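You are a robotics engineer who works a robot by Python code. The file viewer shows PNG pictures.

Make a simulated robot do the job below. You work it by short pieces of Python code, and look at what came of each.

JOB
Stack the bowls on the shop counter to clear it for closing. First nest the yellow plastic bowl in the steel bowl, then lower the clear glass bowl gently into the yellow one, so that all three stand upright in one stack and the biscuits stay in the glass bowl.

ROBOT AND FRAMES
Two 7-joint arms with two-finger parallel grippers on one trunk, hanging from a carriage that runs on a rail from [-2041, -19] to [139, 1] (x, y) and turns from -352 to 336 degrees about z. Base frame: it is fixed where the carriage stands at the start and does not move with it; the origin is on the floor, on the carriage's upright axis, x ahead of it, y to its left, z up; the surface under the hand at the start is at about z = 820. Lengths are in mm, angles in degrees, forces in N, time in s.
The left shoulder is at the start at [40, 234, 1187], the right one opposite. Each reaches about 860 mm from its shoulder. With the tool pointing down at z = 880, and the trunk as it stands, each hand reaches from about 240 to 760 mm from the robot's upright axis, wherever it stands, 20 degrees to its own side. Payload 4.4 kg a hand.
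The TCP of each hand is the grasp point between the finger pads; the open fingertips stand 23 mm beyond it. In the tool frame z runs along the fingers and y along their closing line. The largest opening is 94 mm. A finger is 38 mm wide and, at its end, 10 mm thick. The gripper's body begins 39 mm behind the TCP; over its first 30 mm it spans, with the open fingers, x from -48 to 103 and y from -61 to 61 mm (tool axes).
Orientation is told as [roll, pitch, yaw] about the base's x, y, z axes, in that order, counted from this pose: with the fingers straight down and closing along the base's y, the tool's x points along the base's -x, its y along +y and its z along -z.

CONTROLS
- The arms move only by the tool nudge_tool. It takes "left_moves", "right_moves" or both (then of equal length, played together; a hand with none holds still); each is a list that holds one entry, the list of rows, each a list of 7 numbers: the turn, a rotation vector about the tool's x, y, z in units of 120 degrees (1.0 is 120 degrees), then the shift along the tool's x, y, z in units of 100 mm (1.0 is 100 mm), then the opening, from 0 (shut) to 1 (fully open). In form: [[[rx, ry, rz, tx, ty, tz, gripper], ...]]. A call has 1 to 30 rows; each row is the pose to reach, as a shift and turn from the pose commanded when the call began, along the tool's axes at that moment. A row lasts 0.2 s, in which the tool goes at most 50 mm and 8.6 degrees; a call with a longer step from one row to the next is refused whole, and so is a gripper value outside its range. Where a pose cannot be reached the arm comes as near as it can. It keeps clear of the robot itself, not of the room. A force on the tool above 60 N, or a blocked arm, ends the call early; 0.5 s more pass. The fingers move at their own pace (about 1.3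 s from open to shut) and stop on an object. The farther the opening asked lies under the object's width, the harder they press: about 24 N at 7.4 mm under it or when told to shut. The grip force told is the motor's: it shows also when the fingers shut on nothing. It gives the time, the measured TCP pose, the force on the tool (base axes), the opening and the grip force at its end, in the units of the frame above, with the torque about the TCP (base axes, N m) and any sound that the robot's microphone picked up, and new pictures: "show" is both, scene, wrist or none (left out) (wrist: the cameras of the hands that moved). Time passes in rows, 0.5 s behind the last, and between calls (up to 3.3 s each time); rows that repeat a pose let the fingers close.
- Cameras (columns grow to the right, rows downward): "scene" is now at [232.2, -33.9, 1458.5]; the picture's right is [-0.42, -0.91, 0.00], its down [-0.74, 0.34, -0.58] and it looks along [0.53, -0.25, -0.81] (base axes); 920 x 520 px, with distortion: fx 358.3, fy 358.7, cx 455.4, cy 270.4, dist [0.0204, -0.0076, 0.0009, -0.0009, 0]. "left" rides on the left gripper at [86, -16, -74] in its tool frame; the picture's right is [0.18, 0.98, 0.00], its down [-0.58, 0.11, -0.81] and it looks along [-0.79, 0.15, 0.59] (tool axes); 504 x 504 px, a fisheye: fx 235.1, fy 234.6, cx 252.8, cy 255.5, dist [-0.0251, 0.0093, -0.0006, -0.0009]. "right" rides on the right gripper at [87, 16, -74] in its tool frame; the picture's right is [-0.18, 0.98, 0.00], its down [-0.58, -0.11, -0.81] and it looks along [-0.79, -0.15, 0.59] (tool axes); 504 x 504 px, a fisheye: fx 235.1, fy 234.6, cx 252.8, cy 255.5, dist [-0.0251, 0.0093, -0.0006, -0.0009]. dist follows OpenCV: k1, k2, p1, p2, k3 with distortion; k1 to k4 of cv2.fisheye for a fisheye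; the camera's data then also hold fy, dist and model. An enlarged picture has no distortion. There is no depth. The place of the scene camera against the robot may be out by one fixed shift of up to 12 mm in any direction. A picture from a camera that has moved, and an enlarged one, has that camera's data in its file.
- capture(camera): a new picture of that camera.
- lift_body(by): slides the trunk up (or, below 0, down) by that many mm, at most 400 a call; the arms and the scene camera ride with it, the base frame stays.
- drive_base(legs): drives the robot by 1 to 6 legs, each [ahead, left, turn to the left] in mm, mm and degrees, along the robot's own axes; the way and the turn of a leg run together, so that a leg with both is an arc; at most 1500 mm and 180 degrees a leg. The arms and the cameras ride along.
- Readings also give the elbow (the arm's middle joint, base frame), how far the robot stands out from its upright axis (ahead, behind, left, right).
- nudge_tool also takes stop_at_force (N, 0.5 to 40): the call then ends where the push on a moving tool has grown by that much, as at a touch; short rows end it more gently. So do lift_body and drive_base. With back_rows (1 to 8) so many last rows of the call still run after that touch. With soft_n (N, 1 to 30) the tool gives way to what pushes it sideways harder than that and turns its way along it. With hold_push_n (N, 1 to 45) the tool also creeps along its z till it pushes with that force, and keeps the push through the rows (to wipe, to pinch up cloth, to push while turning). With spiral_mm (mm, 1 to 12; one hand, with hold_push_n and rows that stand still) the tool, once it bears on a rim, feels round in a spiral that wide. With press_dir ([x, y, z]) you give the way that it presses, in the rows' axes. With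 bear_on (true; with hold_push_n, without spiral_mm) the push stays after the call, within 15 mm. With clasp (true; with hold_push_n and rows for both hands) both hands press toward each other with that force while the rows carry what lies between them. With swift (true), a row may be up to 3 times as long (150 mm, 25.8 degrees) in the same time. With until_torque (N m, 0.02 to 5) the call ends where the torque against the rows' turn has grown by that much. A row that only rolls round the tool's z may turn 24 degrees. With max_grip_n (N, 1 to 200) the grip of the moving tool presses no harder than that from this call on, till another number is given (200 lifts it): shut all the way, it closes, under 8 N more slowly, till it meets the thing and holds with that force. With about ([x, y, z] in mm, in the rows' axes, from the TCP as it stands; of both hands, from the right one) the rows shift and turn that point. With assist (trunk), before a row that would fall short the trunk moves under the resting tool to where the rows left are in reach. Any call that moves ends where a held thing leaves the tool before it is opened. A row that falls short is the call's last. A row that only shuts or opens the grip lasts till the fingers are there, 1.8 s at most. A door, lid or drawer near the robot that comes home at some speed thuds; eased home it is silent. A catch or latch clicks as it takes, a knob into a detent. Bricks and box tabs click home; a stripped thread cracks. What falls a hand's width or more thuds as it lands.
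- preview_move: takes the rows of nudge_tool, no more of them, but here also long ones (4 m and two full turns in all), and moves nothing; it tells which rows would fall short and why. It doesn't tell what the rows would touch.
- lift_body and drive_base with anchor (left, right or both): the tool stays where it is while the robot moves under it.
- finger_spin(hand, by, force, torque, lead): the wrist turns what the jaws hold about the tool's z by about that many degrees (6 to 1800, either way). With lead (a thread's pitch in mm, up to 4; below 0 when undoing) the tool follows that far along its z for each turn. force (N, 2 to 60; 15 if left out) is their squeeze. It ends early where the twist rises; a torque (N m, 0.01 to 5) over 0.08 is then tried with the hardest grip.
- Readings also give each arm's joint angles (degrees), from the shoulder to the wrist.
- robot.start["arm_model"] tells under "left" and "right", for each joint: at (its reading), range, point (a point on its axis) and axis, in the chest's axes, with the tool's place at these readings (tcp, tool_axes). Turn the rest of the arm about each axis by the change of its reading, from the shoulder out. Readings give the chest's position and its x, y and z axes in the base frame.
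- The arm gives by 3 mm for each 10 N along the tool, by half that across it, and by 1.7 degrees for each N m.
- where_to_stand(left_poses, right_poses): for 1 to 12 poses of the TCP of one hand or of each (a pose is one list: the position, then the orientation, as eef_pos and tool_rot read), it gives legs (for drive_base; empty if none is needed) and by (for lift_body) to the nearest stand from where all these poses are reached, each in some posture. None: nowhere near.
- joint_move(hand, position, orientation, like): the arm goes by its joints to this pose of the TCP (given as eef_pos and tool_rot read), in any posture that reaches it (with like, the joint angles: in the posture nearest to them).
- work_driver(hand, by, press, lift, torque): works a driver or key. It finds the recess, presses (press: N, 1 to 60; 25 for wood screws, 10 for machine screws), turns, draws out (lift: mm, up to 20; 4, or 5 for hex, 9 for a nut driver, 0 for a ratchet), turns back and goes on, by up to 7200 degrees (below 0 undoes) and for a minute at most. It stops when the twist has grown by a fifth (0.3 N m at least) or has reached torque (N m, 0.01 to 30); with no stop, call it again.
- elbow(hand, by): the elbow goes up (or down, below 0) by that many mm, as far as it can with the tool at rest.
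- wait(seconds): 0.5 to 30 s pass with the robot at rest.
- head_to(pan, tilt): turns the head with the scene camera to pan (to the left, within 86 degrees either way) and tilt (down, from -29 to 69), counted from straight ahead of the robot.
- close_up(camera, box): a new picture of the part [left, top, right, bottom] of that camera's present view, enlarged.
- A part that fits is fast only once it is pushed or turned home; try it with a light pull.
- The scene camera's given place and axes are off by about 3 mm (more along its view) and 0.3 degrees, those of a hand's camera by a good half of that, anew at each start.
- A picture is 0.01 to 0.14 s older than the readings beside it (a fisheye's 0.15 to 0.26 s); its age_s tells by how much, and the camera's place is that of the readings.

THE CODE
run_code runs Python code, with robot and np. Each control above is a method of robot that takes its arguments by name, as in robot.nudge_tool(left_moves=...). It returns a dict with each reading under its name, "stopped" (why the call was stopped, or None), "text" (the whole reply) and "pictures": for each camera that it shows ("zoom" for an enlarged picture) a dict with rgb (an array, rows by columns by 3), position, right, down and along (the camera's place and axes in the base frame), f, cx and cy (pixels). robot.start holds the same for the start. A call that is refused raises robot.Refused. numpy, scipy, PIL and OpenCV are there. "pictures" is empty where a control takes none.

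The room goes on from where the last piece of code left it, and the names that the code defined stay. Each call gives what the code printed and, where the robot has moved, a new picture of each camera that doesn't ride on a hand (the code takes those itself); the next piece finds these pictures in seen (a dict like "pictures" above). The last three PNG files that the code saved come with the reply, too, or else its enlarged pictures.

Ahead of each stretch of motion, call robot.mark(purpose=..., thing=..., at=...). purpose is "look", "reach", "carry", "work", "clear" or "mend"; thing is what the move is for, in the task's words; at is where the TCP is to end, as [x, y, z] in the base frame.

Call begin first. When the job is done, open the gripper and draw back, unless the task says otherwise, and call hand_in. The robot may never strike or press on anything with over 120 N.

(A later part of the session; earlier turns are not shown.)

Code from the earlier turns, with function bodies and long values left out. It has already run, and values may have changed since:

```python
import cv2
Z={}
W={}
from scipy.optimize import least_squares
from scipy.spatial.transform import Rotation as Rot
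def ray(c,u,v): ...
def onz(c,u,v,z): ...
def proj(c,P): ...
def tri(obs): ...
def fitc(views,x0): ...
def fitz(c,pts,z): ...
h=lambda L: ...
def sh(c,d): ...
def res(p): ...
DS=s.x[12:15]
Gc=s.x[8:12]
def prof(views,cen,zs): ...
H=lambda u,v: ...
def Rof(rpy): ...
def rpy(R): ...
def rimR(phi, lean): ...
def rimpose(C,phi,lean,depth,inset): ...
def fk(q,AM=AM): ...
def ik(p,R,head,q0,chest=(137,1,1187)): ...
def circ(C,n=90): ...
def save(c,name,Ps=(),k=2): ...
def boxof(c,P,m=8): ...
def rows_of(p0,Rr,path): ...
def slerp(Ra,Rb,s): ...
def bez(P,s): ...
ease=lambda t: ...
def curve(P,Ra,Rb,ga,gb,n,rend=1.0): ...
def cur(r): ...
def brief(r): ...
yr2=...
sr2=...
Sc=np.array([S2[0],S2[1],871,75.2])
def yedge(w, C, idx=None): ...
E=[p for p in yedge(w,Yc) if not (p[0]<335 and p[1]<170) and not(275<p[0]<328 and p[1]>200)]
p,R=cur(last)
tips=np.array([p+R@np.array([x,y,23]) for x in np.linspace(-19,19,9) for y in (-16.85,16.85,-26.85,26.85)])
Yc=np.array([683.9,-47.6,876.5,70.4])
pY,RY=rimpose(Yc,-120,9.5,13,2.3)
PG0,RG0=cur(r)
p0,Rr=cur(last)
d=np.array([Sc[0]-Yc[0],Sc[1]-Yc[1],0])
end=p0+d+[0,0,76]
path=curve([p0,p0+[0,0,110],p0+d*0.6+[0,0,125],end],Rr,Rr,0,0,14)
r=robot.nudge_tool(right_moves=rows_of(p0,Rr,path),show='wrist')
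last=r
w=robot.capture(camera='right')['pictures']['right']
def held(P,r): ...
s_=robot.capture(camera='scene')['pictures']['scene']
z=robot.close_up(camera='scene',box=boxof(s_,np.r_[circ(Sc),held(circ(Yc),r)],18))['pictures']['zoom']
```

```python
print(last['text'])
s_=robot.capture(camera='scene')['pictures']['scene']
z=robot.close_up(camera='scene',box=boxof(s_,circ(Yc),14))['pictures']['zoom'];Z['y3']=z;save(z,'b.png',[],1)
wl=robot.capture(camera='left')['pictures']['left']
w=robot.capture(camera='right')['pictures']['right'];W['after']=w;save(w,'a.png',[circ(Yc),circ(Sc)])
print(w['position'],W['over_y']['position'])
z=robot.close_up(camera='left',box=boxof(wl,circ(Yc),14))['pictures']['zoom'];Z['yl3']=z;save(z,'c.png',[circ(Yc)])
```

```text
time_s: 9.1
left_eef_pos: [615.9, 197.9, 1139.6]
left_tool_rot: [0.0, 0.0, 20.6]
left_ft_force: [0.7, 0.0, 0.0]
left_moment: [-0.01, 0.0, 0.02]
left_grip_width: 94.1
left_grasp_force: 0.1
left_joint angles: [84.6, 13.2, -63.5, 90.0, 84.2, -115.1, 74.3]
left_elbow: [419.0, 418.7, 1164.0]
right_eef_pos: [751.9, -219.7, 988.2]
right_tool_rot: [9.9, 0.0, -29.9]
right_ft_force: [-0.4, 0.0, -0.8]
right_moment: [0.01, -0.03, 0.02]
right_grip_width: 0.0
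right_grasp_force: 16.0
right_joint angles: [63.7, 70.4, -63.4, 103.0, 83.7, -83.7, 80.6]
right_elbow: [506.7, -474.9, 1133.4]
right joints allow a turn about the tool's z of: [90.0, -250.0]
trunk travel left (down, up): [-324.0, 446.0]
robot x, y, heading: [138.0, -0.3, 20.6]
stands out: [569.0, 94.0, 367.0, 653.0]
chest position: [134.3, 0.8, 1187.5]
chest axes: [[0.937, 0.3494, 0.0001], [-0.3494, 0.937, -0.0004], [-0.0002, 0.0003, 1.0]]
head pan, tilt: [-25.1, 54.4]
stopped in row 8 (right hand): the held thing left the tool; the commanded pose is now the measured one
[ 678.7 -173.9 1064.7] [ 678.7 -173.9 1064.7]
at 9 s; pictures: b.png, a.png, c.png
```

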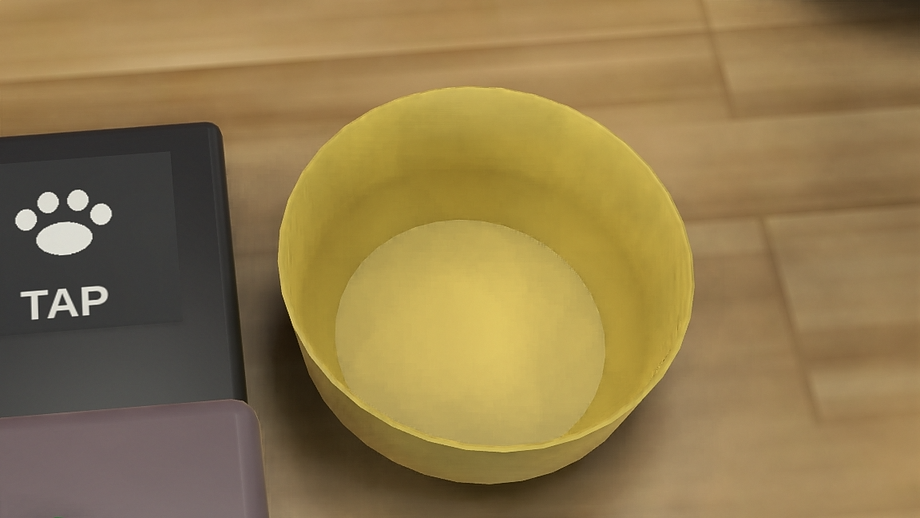

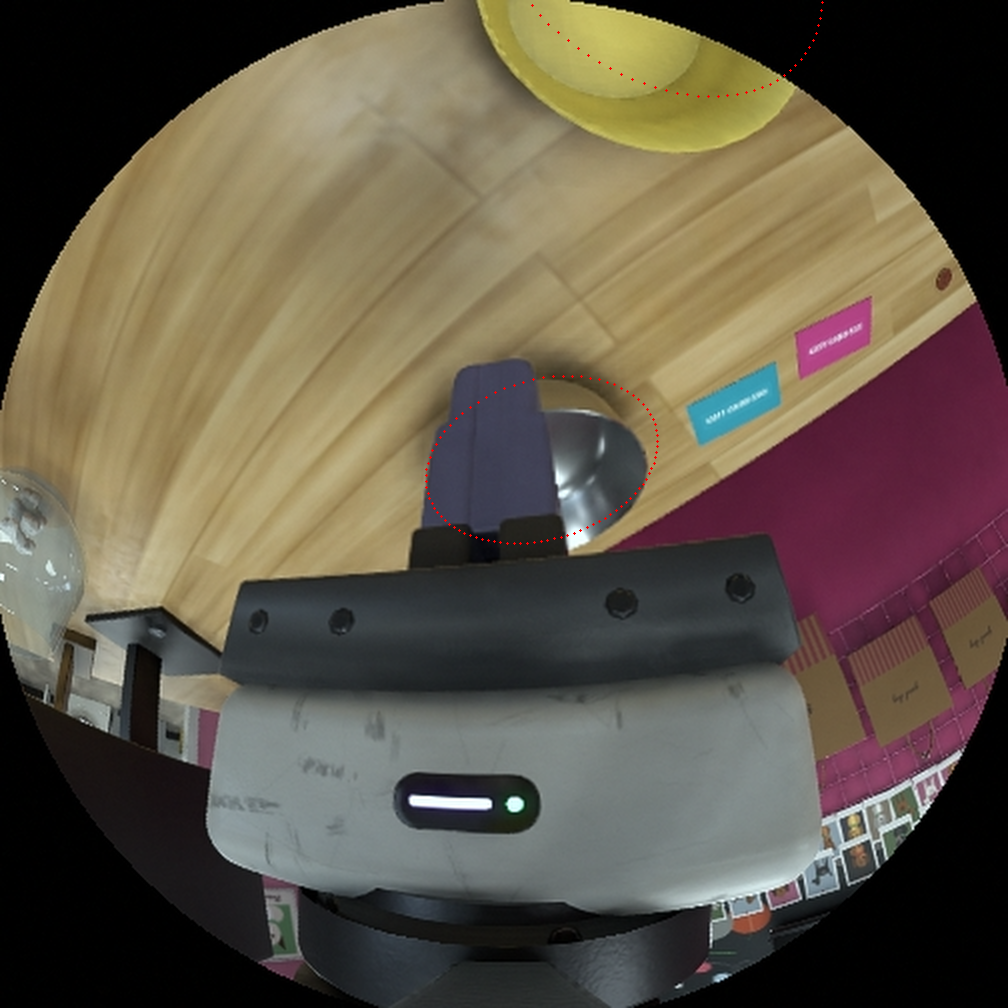

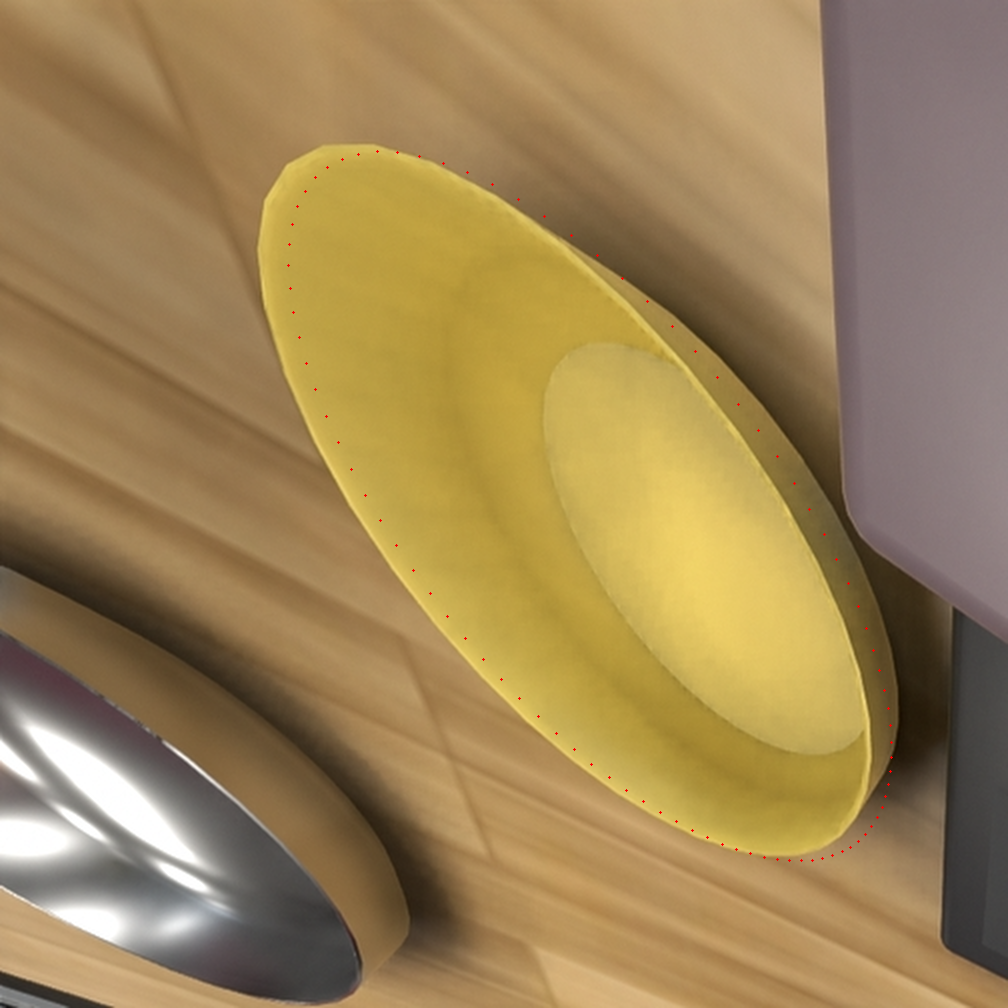

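```python
yl3=h([(258,250),(265,200),(287,163),(325,145),(380,146),(440,164),(520,212),(600,275),(700,380),(790,505),(845,620),(870,720),(865,795),(840,838),(780,857),(700,840),(600,782),(500,690),(400,570),(320,445),(275,330)])
y3=[(470,87),(540,96),(610,130),(665,185),(693,260),(688,320),(660,378),(610,422),(550,447),(490,452),(420,439),(350,399),(300,338),(279,260),(295,185),(340,130),(400,98)]
a=fitz(Z['yl3'],yl3,876.5);DS2=Rot.from_euler('z',20.4,degrees=True).apply(DS)
b=fitz(sh(Z['y3'],DS2),y3,876.5);print(a,b)
Yc=np.array([*(a[0][:2]+b[0][:2])/2,876.5,70.4]);print(Yc)
pY,RY=rimpose(Yc,-120,9.5,25,2.3)
pre=pY-RY[:,2]*36
p0,Rr=cur(last)
path=curve([p0,pre+[10,-15,55],pre],Rr,RY,0.1,0.36,8)
robot.mark(purpose='mend',thing='yellow plastic bowl',at=[float(x) for x in pY.round()])
r=robot.nudge_tool(right_moves=rows_of(p0,Rr,path),show='wrist');last=r;brief(r);print(pre)
w=r['pictures']['right'];W['pre_y']=w;save(w,'a.png',[circ(Yc),circ([Yc[0],Yc[1],819,49])])
E=[p for p in yedge(w,Yc) if not (p[0]<345 and p[1]<180) and not(275<p[0]<335 and p[1]>200)]
print(len(E),fitz(w,E,876.5))
```

```text
(array([686. , -53.2,  70.1]), np.float64(0.59)) (array([686.2, -49.9,  70.3]), np.float64(0.25))
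[686.1 -51.5 876.5  70.4]
stopped None
time_s 11.2
right_eef_pos [646.6, -115.5, 910.0]
right_tool_rot [9.6, 0.2, -29.9]
right_ft_force [0.2, -1.0, -0.7]
right_moment [0.0, -0.01, 0.0]
right_grip_width 34.2
right_grasp_force 0.0
right_joint angles [54.9, 63.0, -68.0, 120.8, 69.6, -80.0, 105.4]
right_elbow [523.0, -444.6, 1083.0]
chest position [134.0, 1.1, 1187.5]
[ 649.2 -115.4  910. ]
36 (array([686.1, -55.8,  71.4]), np.float64(0.96))
at 11 s; pictures: scene, a.png
```

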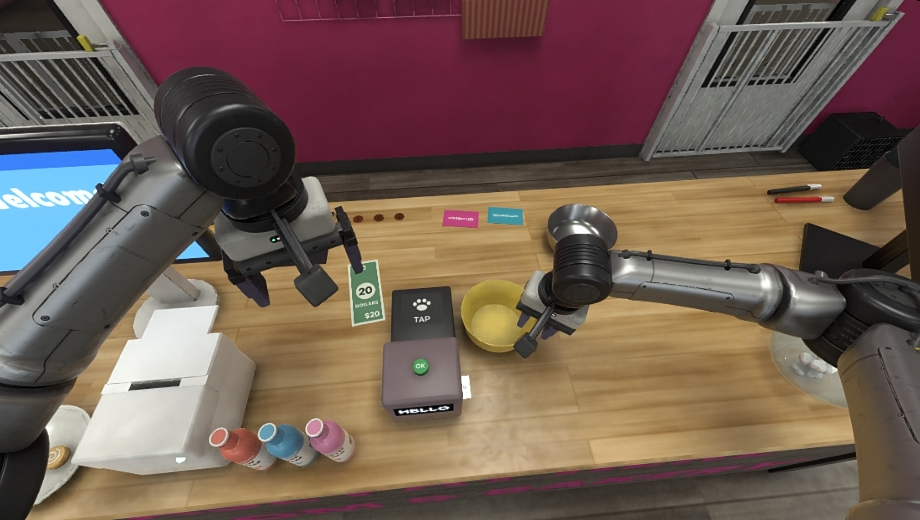

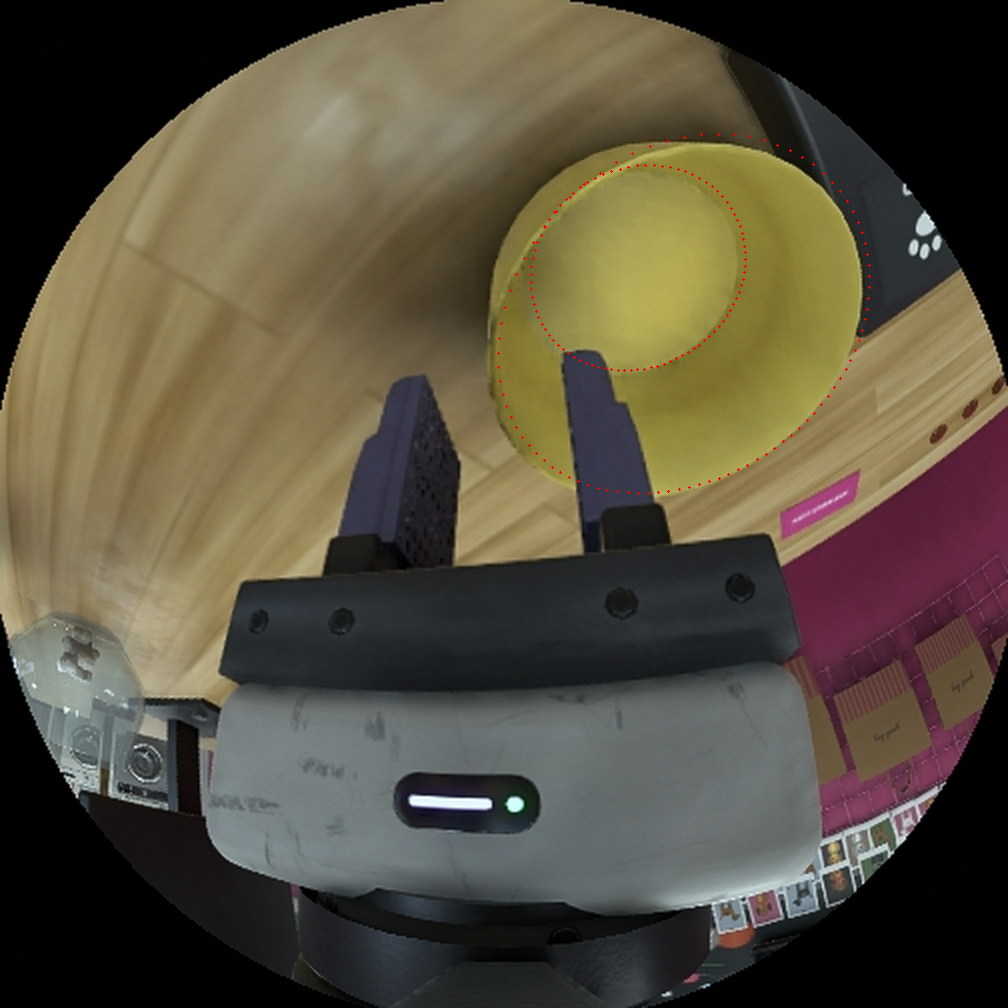

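```python
Yc=np.array([686.3,-55.3,876.5,70.4])
pY,RY=rimpose(Yc,-120,9.5,25,1.6)
p0,Rr=cur(last)
path=[(p0+(pY-p0)*ease(i/4),slerp(Rr,RY,i/4),0.36-0.04*i) for i in range(1,5)]+[(pY,RY,0),(pY,RY,0)]
r=robot.nudge_tool(right_moves=rows_of(p0,Rr,path),show='wrist');last=r;brief(r);print(pY)
w=r['pictures']['right'];W['grip_y']=w;save(w,'a.png',[circ(Yc),circ([Yc[0],Yc[1],819,49])])
PG0,RG0=cur(r)
if r['stopped'] is None and r['right_grip_width']>1.5:
    p0,Rr=cur(last)
    d=np.array([Sc[0]-Yc[0],Sc[1]-Yc[1],0])
    robot.mark(purpose='carry',thing='yellow plastic bowl',at=[float(x) for x in (p0+d+[0,0,20]).round()])
    path=[(p0+np.array([0,0,28])*ease(i/6),Rr,0) for i in range(1,7)]
    r=robot.nudge_tool(right_moves=rows_of(p0,Rr,path),show='wrist');last=r;brief(r)
    w=r['pictures']['right'];W['lift_y']=w;save(w,'b.png',[held(circ(Yc),r),held(circ([Yc[0],Yc[1],819,49]),r)])
```

```text
stopped None
time_s 13.2
right_eef_pos [653.5, -114.7, 873.7]
right_tool_rot [9.5, -0.1, -30.0]
right_ft_force [0.8, -0.3, -0.1]
right_moment [0.04, -0.04, -0.03]
right_grip_width 4.1
right_grasp_force 23.8
right_joint angles [53.0, 61.6, -71.0, 117.1, 66.1, -76.0, 104.4]
right_elbow [520.7, -444.1, 1073.4]
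chest position [134.1, 1.1, 1187.8]
left_mean force: [0.27, 0.46, -0.13]
right_mean force: [0.29, -0.1, 0.35]
[ 652.1 -114.6  874.5]
stopped None
time_s 14.6
right_eef_pos [652.7, -115.1, 903.3]
right_tool_rot [9.2, -0.1, -30.1]
right_ft_force [-0.6, -0.3, -0.3]
right_moment [-0.08, 0.03, -0.02]
right_grip_width 4.0
right_grasp_force 24.5
right_joint angles [55.2, 62.3, -69.3, 118.9, 68.9, -79.2, 104.7]
right_elbow [524.2, -446.2, 1082.4]
chest position [134.1, 1.2, 1187.8]
at 15 s; pictures: scene, a.png, b.png
```

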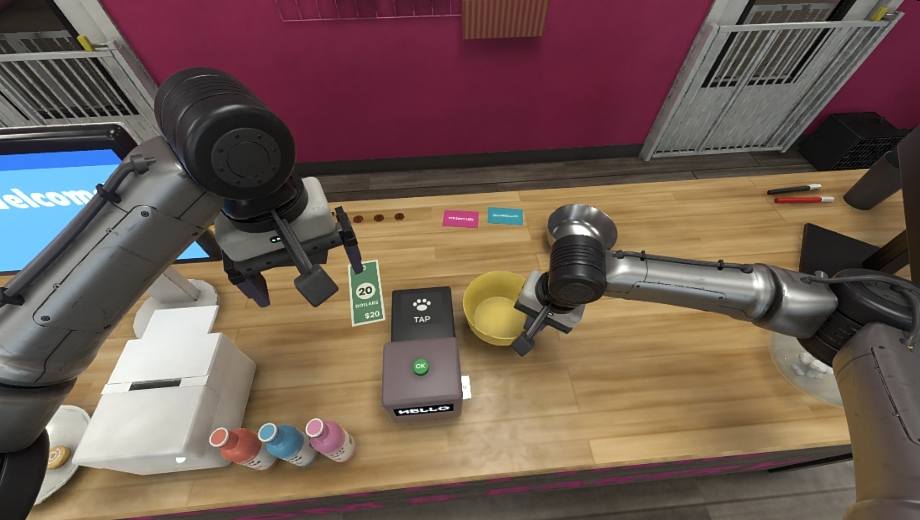

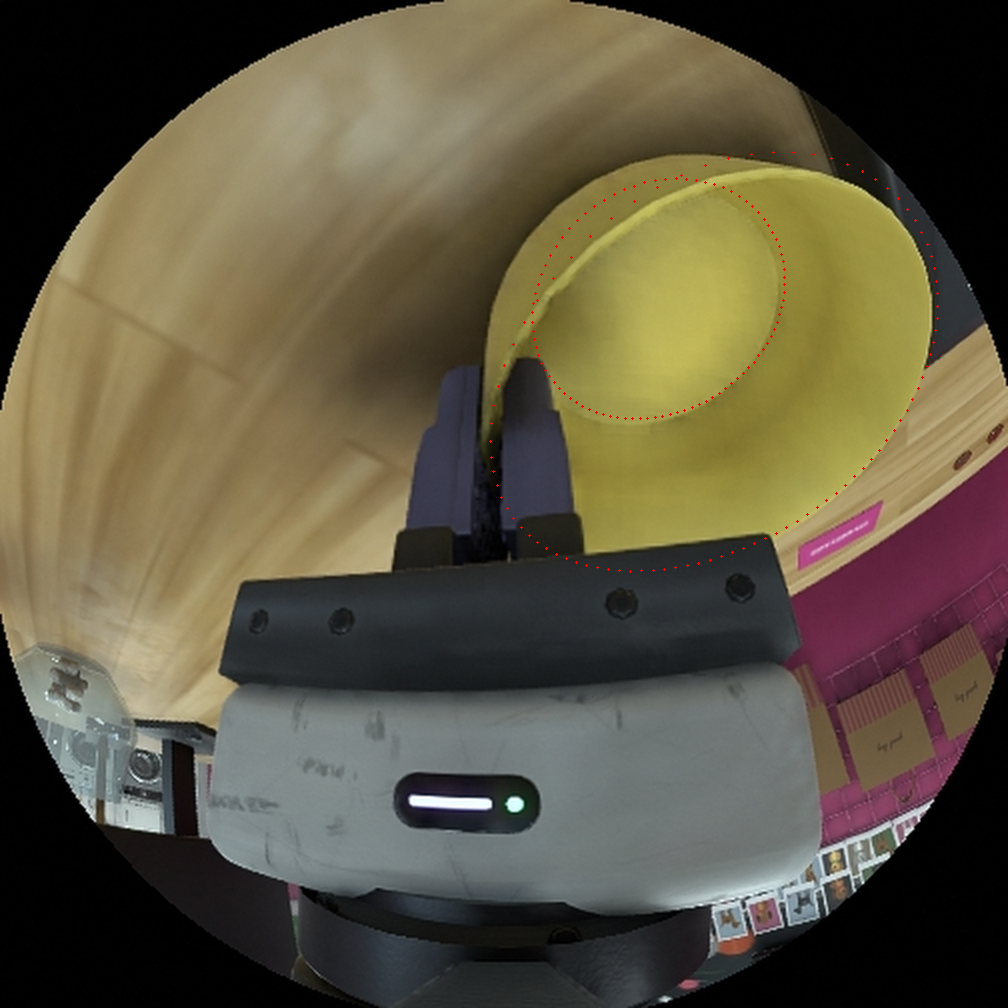

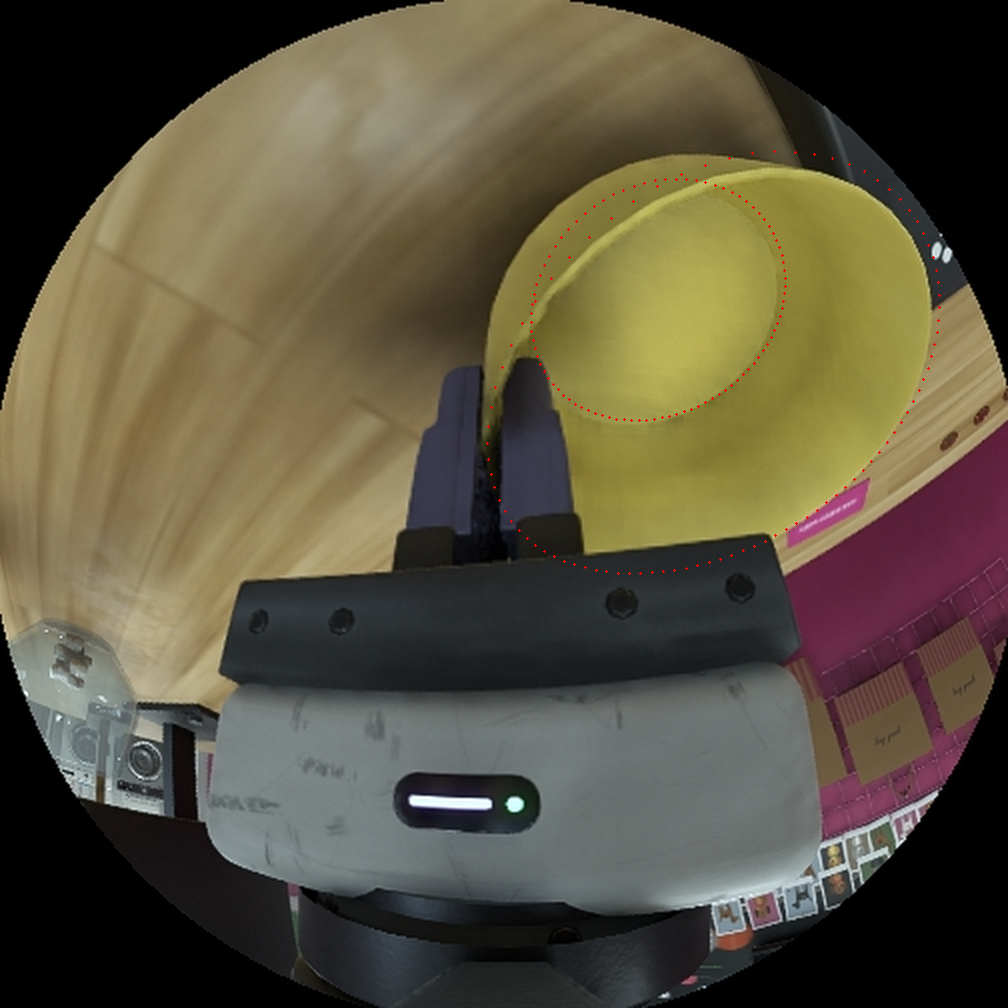

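```python
def fit5(views,c0,Rr_):
    def res(p):
        n=np.array([p[3],p[4],1.]);n/=np.linalg.norm(n);out=[]
        for c,pts in views:
            for u,v in pts:
                o,d=ray(c,u,v);t=((p[:3]-o)@n)/(d@n);out.append((np.linalg.norm(o+t*d-p[:3])-Rr_))
        return np.array(out)
    s=least_squares(res,[*c0,0,0],loss='soft_l1');n=np.array([s.x[3],s.x[4],1.]);n/=np.linalg.norm(n)
    return s.x[:3],n,np.sqrt(np.mean(s.fun**2))
yh=h([(785,167),(830,173),(870,194),(902,226),(924,270),(931,315),(924,370),(905,415),(870,465),(830,503),(790,529),(740,172),(690,187),(640,214),(590,251),(548,293),(517,343),(497,388)])
c0=held(Yc[None,:3],last)[0]
c,n,e=fit5([(W['lift_y'],yh)],c0,70.4);print(c0,c,np.degrees(n[:2]),e,fitz(W['lift_y'],yh,c0[2]))
p0,Rr=cur(last)
cY_t=Rr.T@(c-p0);nY_t=Rr.T@n;print(cY_t)
end=p0+np.array([Sc[0],Sc[1],871+60+16])-c
dd=end-p0
path=curve([p0,p0+dd*[.1,.1,0]+[0,0,70],p0+dd*[.7,.7,0]+[0,0,75],end],Rr,Rr,0,0,14)
r=robot.nudge_tool(right_moves=rows_of(p0,Rr,path),show='wrist');last=r;brief(r);print(end)
def circn(c,n,R_,k=90):
    a=np.cross(n,[1,0,0]);a/=np.linalg.norm(a);b=np.cross(n,a);t=np.linspace(0,2*np.pi,k,endpoint=False)
    return c+R_*(np.outer(np.cos(t),a)+np.outer(np.sin(t),b))
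p,R=cur(r);w=r['pictures']['right'];W['over_y']=w
save(w,'a.png',[circn(p+R@cY_t,R@nY_t,70.4),circ(Sc)])
s_=robot.capture(camera='scene')['pictures']['scene']
z=robot.close_up(camera='scene',box=boxof(s_,np.r_[circ(Sc),circn(p+R@cY_t,R@nY_t,70.4)],18))['pictures']['zoom'];Z['oy']=z;save(z,'b.png',[],1)
```

```text
[685.6 -55.7 905.7] [689.5 -57.8 903.6] [-1.1 -0.4] 0.3891278441925492 (array([688. , -59. ,  70.2]), np.float64(0.52))
[-3.1 67.2 10.6]
stopped None
time_s 17.8
right_eef_pos [846.0, -329.7, 946.4]
right_tool_rot [9.2, -0.1, -29.9]
right_ft_force [-0.2, -1.1, 0.1]
right_moment [-0.08, 0.05, -0.03]
right_grip_width 4.0
right_grasp_force 24.1
right_joint angles [62.7, 66.0, -62.4, 72.2, 84.5, -81.5, 53.6]
right_elbow [523.2, -455.3, 1119.8]
chest position [134.0, 1.2, 1187.5]
[ 844.9 -328.   946.7]
at 18 s; pictures: scene, a.png, b.png
```

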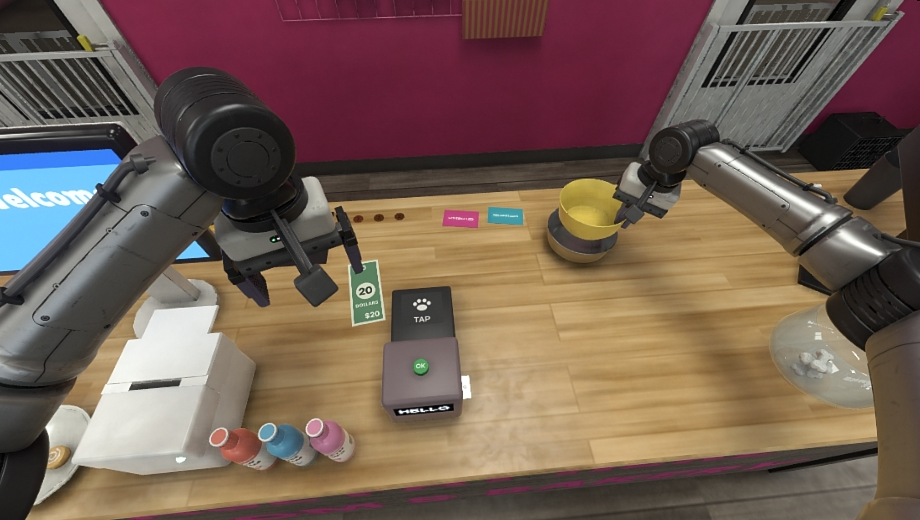

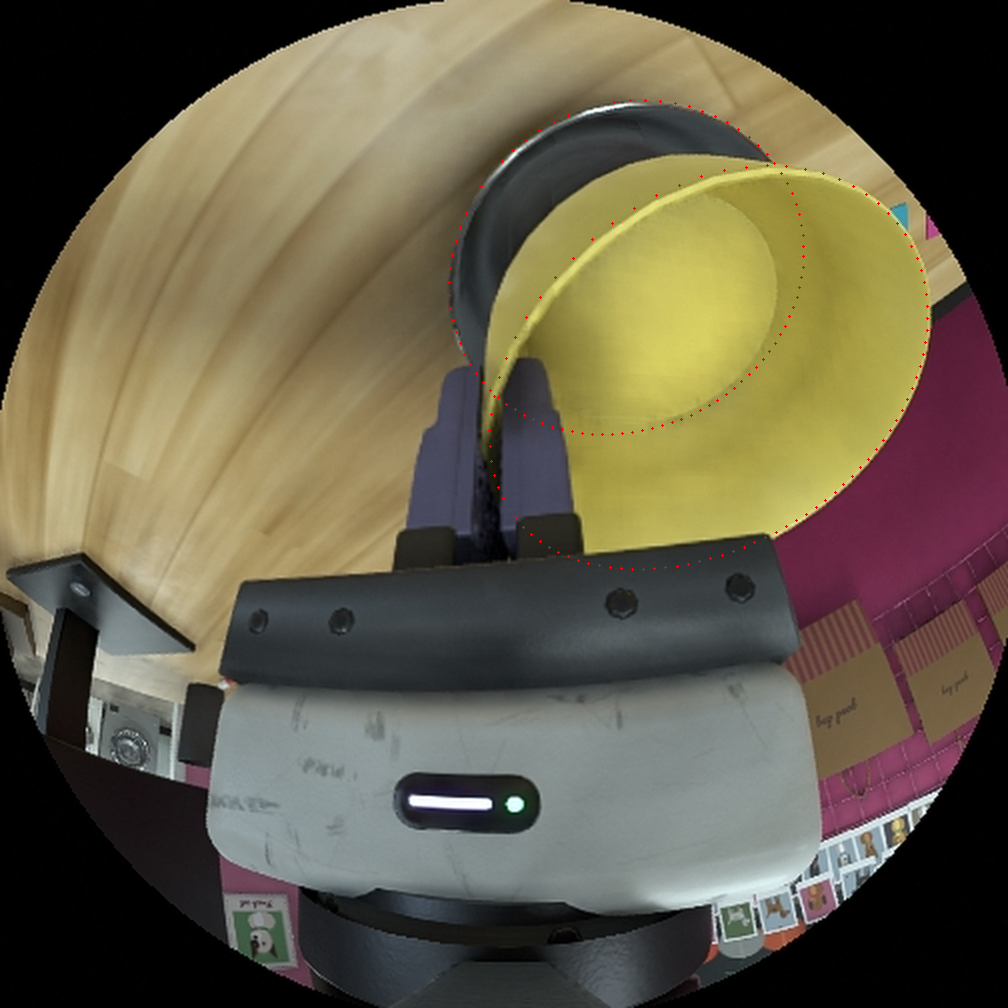

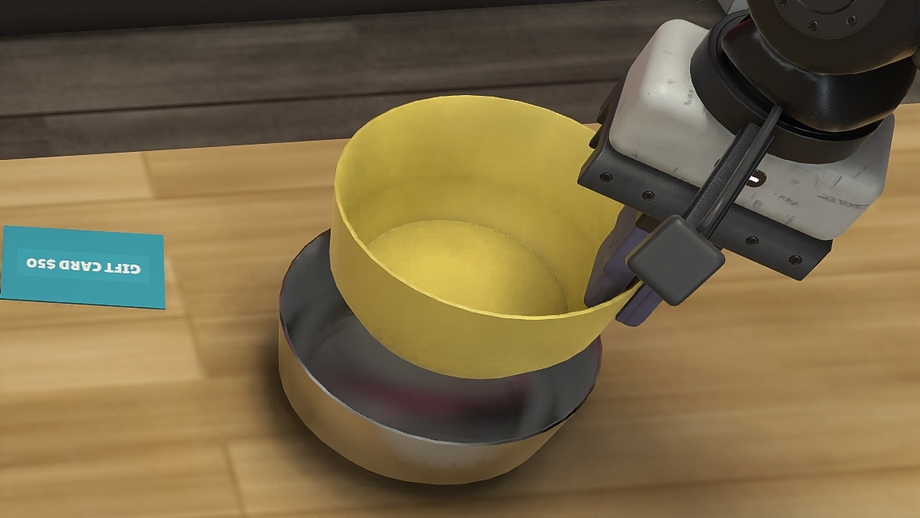

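```python
sw=h([(770,157),(740,130),(700,110),(650,101),(600,105),(550,123),(510,153),(475,200),(455,250),(449,290),(454,330),(467,358)])
print(fitz(W['over_y'],sw,871),fitc([(W['over_y'],sw),(Z['sr2'],sr2)],Sc))
S3=fitc([(W['over_y'],sw*3),(Z['sr2'],sr2)],Sc)[0];print(S3)
p0,Rr=cur(last)
Yt=np.concatenate([circn(cY_t-nY_t*dz,nY_t,np.interp(dz,[0,41,48,59.5],[70.4,63.6,59.5,50]),48) for dz in [0,5,10,15,20,25,30,35,41,48,54,59.5]])
Ft=np.array([[x,-y,23] for x in np.linspace(-19,19,9) for y in np.linspace(2,20,19)])
def clear(p,R):
    P=Yt@R.T+p;rr=np.linalg.norm(P[:,:2]-S3[:2],axis=1);m=P[:,2]<S3[2]+1
    wall=(np.interp(P[m,2],[820,831,871],[54,64.5,73.5])-rr[m]).min();fl=P[:,2].min()-820
    F=Ft@R.T+p;fr=np.linalg.norm(F[:,:2]-S3[:2],axis=1);k=abs(fr-74.5)<1.5
    return round(wall,1),round(fl,1),round((F[k,2]-S3[2]).min(),1)
n0=Rr@nY_t
Rlev=Rot.from_rotvec(np.cross(n0,[0,0,1])*0.5).as_matrix()@Rr
ein=np.array([.5,.866,0]);ax=np.cross([0,0,1.],ein)
for th in [0,3,5,7,9]:
    R=Rot.from_rotvec(ax*np.radians(th)).as_matrix()@Rlev
    for off in [0,1.5,3,4.5]:
        c=np.array([S3[0],S3[1],900])+ein*off;p=c-R@cY_t
        p[2]-=clear(p,R)[2]-1.5
        print(th,off,clear(p,R),'rim z',round((p+R@cY_t)[2],1),p,rpy(R))
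```

```text
(array([ 882.1, -270.6,   75.4]), np.float64(0.28)) (array([ 881.8, -270.7,  871. ,   75.2]), np.float64(0.3))
[ 881.7 -270.6  871.    75.2]
0 0 (np.float64(6.2), np.float64(16.6), np.float64(1.5)) rim z 896.6 [ 845.1 -328.1  896.9] [  8.7   0.3 -29.9]
0 1.5 (np.float64(4.8), np.float64(16.9), np.float64(1.5)) rim z 896.9 [ 845.8 -326.8  897.2] [  8.7   0.3 -29.9]
0 3 (np.float64(3.3), np.float64(17.1), np.float64(1.5)) rim z 897.1 [ 846.6 -325.5  897.4] [  8.7   0.3 -29.9]
0 4.5 (np.float64(1.9), np.float64(17.4), np.float64(1.5)) rim z 897.4 [ 847.3 -324.2  897.7] [  8.7   0.3 -29.9]
3 0 (np.float64(4.4), np.float64(10.9), np.float64(1.5)) rim z 892.6 [ 845.1 -328.   896.5] [  5.7   0.3 -29.9]
3 1.5 (np.float64(5.2), np.float64(11.0), np.float64(1.5)) rim z 892.7 [ 845.9 -326.7  896.6] [  5.7   0.3 -29.9]
3 3 (np.float64(3.8), np.float64(11.2), np.float64(1.5)) rim z 892.9 [ 846.6 -325.4  896.8] [  5.7   0.3 -29.9]
3 4.5 (np.float64(2.4), np.float64(11.3), np.float64(1.5)) rim z 893.0 [ 847.4 -324.1  896.9] [  5.7   0.3 -29.9]
5 0 (np.float64(3.0), np.float64(6.5), np.float64(1.5)) rim z 889.8 [ 845.2 -327.8  896. ] [  3.7   0.3 -29.9]
5 1.5 (np.float64(4.5), np.float64(6.7), np.float64(1.5)) rim z 890.0 [ 846.  -326.5  896.2] [  3.7   0.3 -29.9]
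5 3 (np.float64(3.7), np.float64(6.7), np.float64(1.5)) rim z 890.0 [ 846.7 -325.2  896.2] [  3.7   0.3 -29.9]
5 4.5 (np.float64(2.2), np.float64(6.9), np.float64(1.5)) rim z 890.2 [ 847.5 -323.9  896.4] [  3.7   0.3 -29.9]
7 0 (np.float64(1.8), np.float64(2.4), np.float64(1.5)) rim z 887.2 [ 845.3 -327.6  895.8] [  1.7   0.3 -29.9]
7 1.5 (np.float64(3.3), np.float64(2.5), np.float64(1.5)) rim z 887.3 [ 846.1 -326.3  895.9] [  1.7   0.3 -29.9]
7 3 (np.float64(3.0), np.float64(2.5), np.float64(1.5)) rim z 887.3 [ 846.8 -325.   895.9] [  1.7   0.3 -29.9]
7 4.5 (np.float64(1.5), np.float64(2.6), np.float64(1.5)) rim z 887.4 [ 847.6 -323.7  896. ] [  1.7   0.3 -29.9]
9 0 (np.float64(0.6), np.float64(-1.7), np.float64(1.5)) rim z 884.6 [ 845.5 -327.3  895.5] [ -0.3   0.3 -29.9]
9 1.5 (np.float64(2.1), np.float64(-1.7), np.float64(1.5)) rim z 884.6 [ 846.3 -326.   895.5] [ -0.3   0.3 -29.9]
9 3 (np.float64(2.1), np.float64(-1.7), np.float64(1.5)) rim z 884.6 [ 847.  -324.7  895.5] [ -0.3   0.3 -29.9]
9 4.5 (np.float64(0.6), np.float64(-1.7), np.float64(1.5)) rim z 884.6 [ 847.8 -323.4  895.5] [ -0.3   0.3 -29.9]
at 18 s; pictures: none, as the robot has not moved
```

```python
R=Rot.from_rotvec(ax*np.radians(7)).as_matrix()@Rlev
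c=np.array([S3[0],S3[1],900])+ein*2;p=c-R@cY_t;p[2]-=clear(p,R)[2]-1.7
path=[(p0+(p-p0)*(i/10),slerp(Rr,R,ease(i/10)),0) for i in range(1,11)]
robot.mark(purpose='carry',thing='yellow plastic bowl',at=[float(x) for x in p.round()])
r=robot.nudge_tool(right_moves=rows_of(p0,Rr,path),show='wrist',stop_at_force=3);last=r;brief(r);print(p)
p,R=cur(r);print(clear(p,R));w=r['pictures']['right']
save(w,'a.png',[circn(p+R@cY_t,R@nY_t,70.4),circ(Sc)])
z=robot.close_up(camera='scene',box=boxof(s_,np.r_[circ(Sc),circn(p+R@cY_t,R@nY_t,70.4)],18))['pictures']['zoom'];save(z,'b.png',[],1)
```

```text
stopped stopped in row 10 (right hand): the force on the tool changed by as much as was asked; the commanded pose now lies on the row's line, as far along as the tool got
time_s 20.6
right_eef_pos [844.9, -324.5, 899.4]
right_tool_rot [1.9, 0.3, -30.0]
right_ft_force [0.3, -0.4, -2.0]
right_moment [-0.05, 0.03, 0.0]
right_grip_width 4.0
right_grasp_force 23.5
right_joint angles [61.1, 61.5, -65.1, 67.9, 79.5, -82.7, 54.3]
right_elbow [536.2, -433.3, 1099.5]
chest position [134.0, 1.2, 1187.4]
[ 846.3 -325.9  896.1]
(np.float64(3.5), np.float64(6.3), np.float64(5.0))
at 21 s; pictures: scene, a.png, b.png
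```

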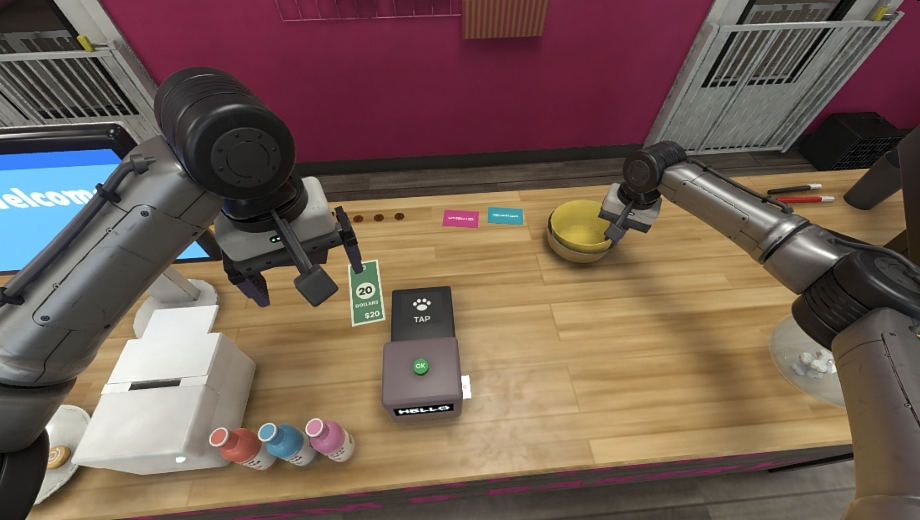

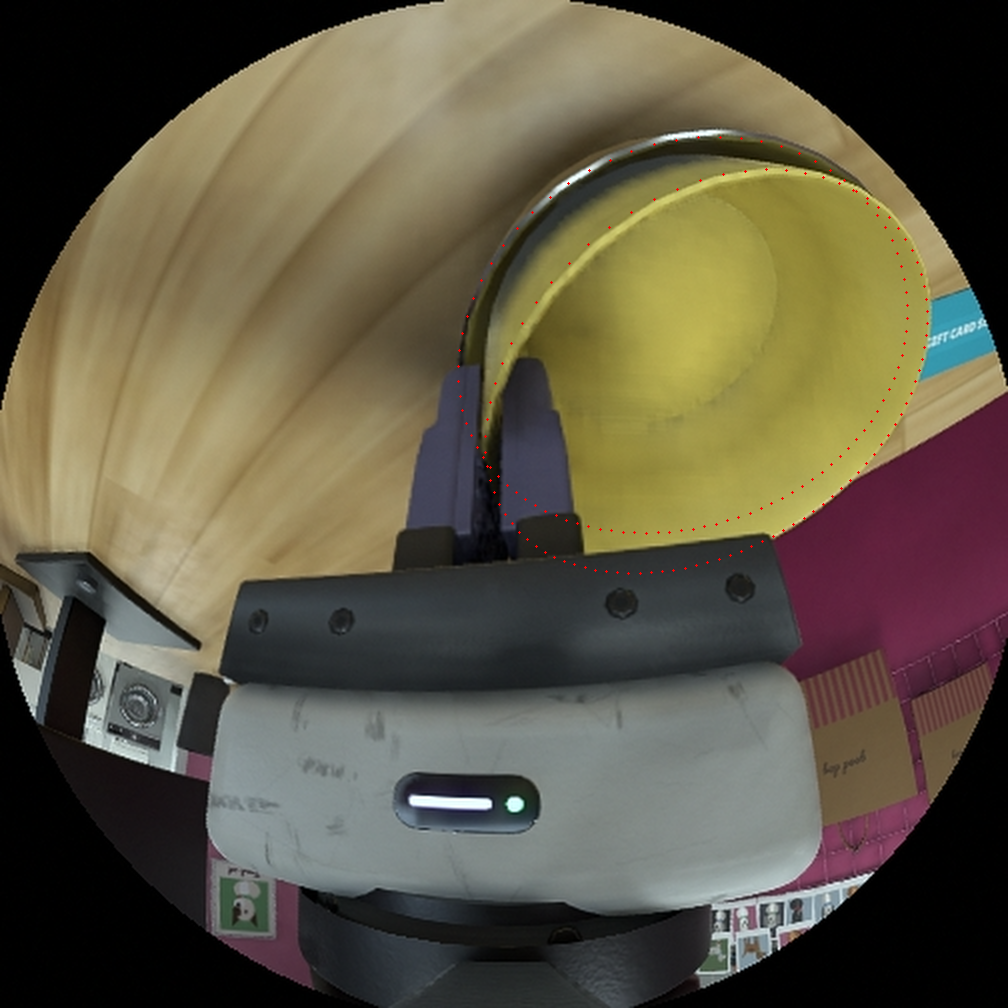

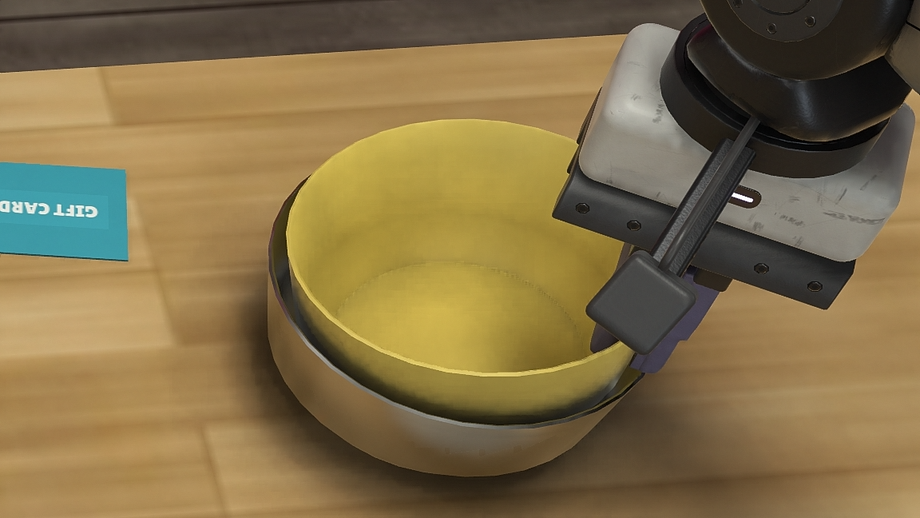

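```python
p0,Rr=cur(last)
up=p0+[-3,-5,62]
robot.mark(purpose='clear',thing='yellow plastic bowl',at=[float(x) for x in up.round()])
path=[(p0,Rr,0.22)]+[(p0+(up-p0)*ease(i/4),Rr,0.22+0.04*i) for i in range(1,5)]
r=robot.nudge_tool(right_moves=rows_of(p0,Rr,path),show='wrist');last=r;brief(r)
w=r['pictures']['right'];W['nested']=w
save(w,'a.png',[circ([Sc[0],Sc[1],880,70.4]),circ(Sc)])
z=robot.close_up(camera='scene',box=boxof(s_,circ(Sc),18))['pictures']['zoom'];Z['nest']=z;save(z,'b.png',[],1)
```

```text
stopped None
time_s 22.4
right_eef_pos [841.2, -329.5, 960.0]
right_tool_rot [2.1, 0.2, -30.0]
right_ft_force [-1.0, -0.5, 0.6]
right_moment [0.0, 0.01, 0.04]
right_grip_width 35.9
right_grasp_force 0.1
right_joint angles [65.3, 64.4, -62.8, 72.1, 80.0, -89.6, 55.6]
right_elbow [532.6, -449.1, 1121.6]
chest position [134.0, 1.0, 1187.5]
at 22 s; pictures: scene, a.png, b.png
```

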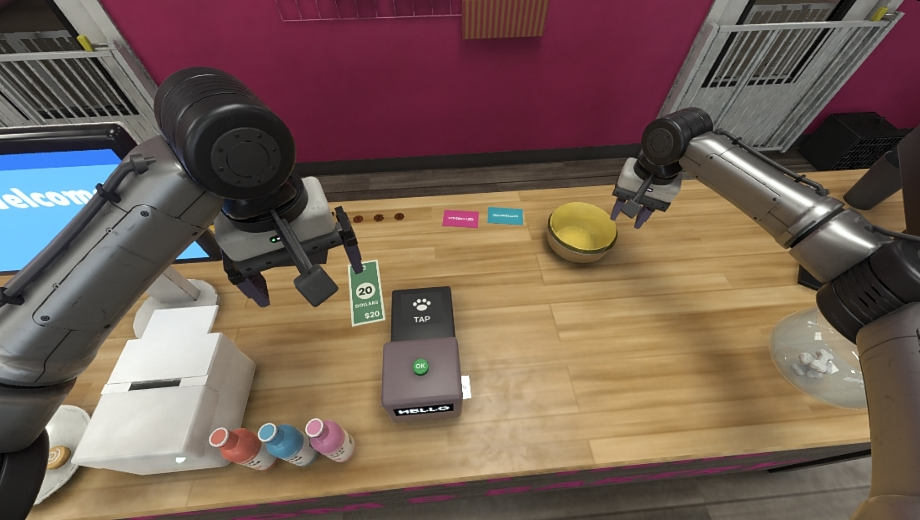

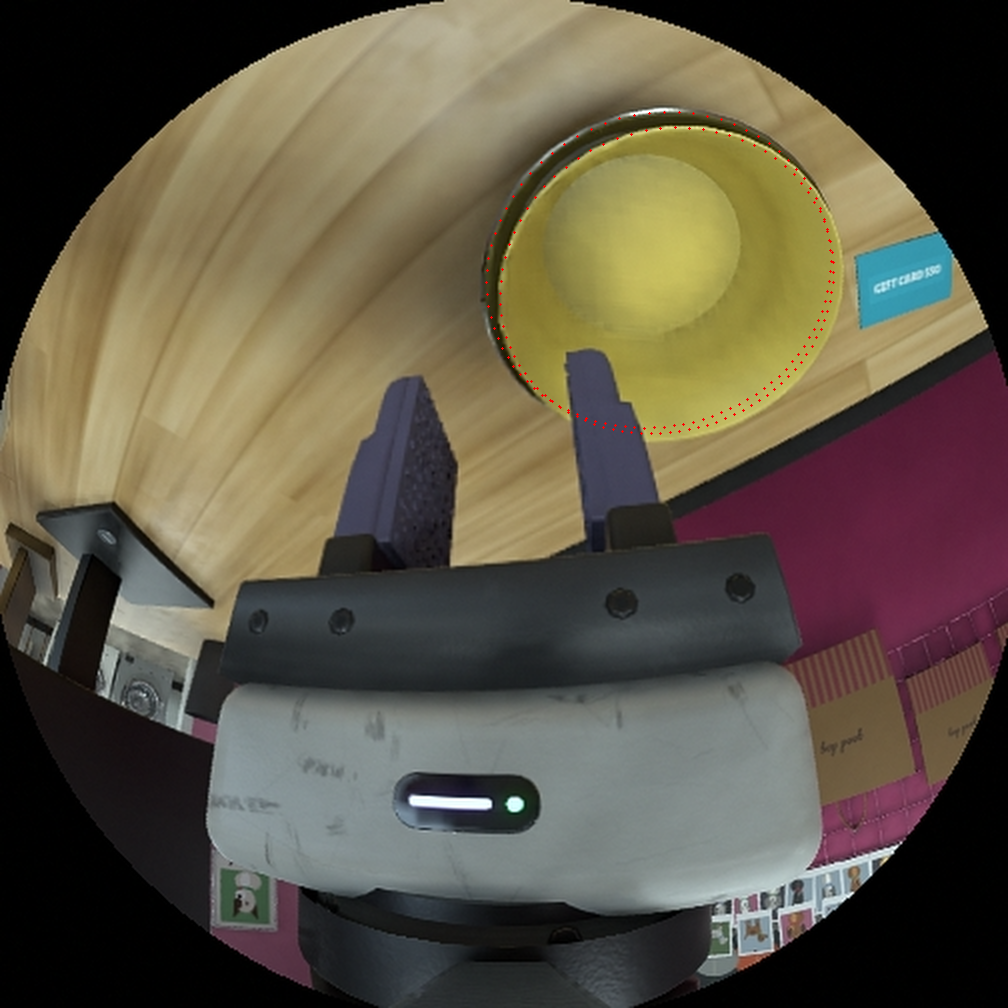

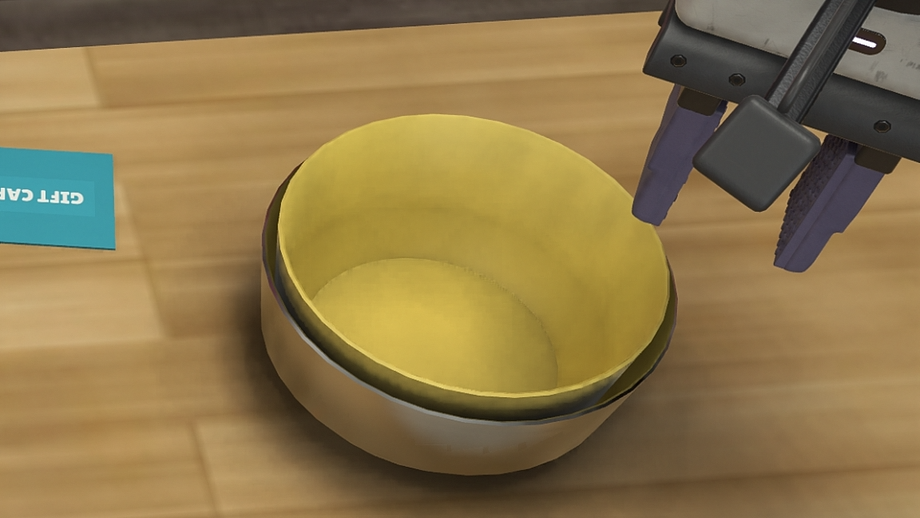

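```python
w=W['nested']
z=robot.close_up(camera='right',box=[235,48,428,228])['pictures']['zoom'];Z['nestw']=z
yn_w=h([(680,124),(730,131),(780,155),(815,190),(838,232),(844,275),(836,320),(815,362),(780,400),(730,431),(680,440),(645,440),(560,412),(530,385),(507,345),(497,295),(503,250),(527,203),(570,161),(625,132)])
sn_w=h([(660,107),(720,115),(770,138),(805,170),(600,116),(550,145),(510,190),(488,240),(481,285),(487,335),(505,372)])
yn_s=[(430,114),(500,121),(570,148),(620,185),(660,237),(671,285),(662,325),(632,364),(590,386),(520,398),(450,390),(380,367),(320,320),(288,272),(278,228),(290,180),(325,143),(375,121)]
sn_s=[(262,235),(268,272),(295,320),(340,367),(400,400),(470,419),(530,422),(590,410),(640,382),(668,345),(678,300),(268,208),(285,178)]
Sn=fitz(w,sn_w,871);print('steel',Sn,fitz(sh(Z['nest'],DS2),sn_s,871))
b=fitz(sh(Z['nest'],DS2),sn_s,871)[0];DS3=DS2+np.r_[Sn[0][:2]-b[:2],0]
for v in ([(w,yn_w)],[(sh(Z['nest'],DS3),yn_s)],[(w,yn_w),(sh(Z['nest'],DS3),yn_s)]):
    c,n,e=fit5(v,[882,-270,880],70.4);print(c,np.degrees(n[:2]),e)
YN,YNn=c,n
save(z,'a.png',[circn(c,n,70.4)])
Gc2=np.array([Gc[0]-2,Gc[1]-3,Gc[2],Gc[3]])
pG,RG=rimpose(Gc2,-120,-14,44,2.5)
p0,Rr=cur(last)
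pre=pG-RG[:,2]*66
dG=np.r_[YN[:2]-Gc2[:2],0]
path=curve([p0,p0*.6+pre*.4+[0,0,60],pre-RG[:,2]*50,pre],Rr,RG,.38,.42,15)
print(pre,robot.preview_move(right_moves=rows_of(p0,Rr,path+[(pG,RG,.42),(pG+[0,0,90],RG,0),(pG+dG+[0,0,90],RG,0),(pG+dG+[0,0,35],RG,0),(pG+dG+[0,0,130],RG,0)]))['text'])
```

```text
steel (array([ 883.8, -271.2,   79.1]), np.float64(0.61)) (array([ 883.6, -266.9,   75.4]), np.float64(0.32))
[ 879.8 -270.3  886.1] [-2.2 -1.2] 0.49681650165700536
[ 880.  -268.   882.9] [-0. -0.] 0.3071331192027388
[ 880.6 -268.7  883.9] [-2.4 -0.3] 1.8086541510424483
[ 528.2 -648.5  989.7] every row is in reach
at 22 s; pictures: scene, a.png
```

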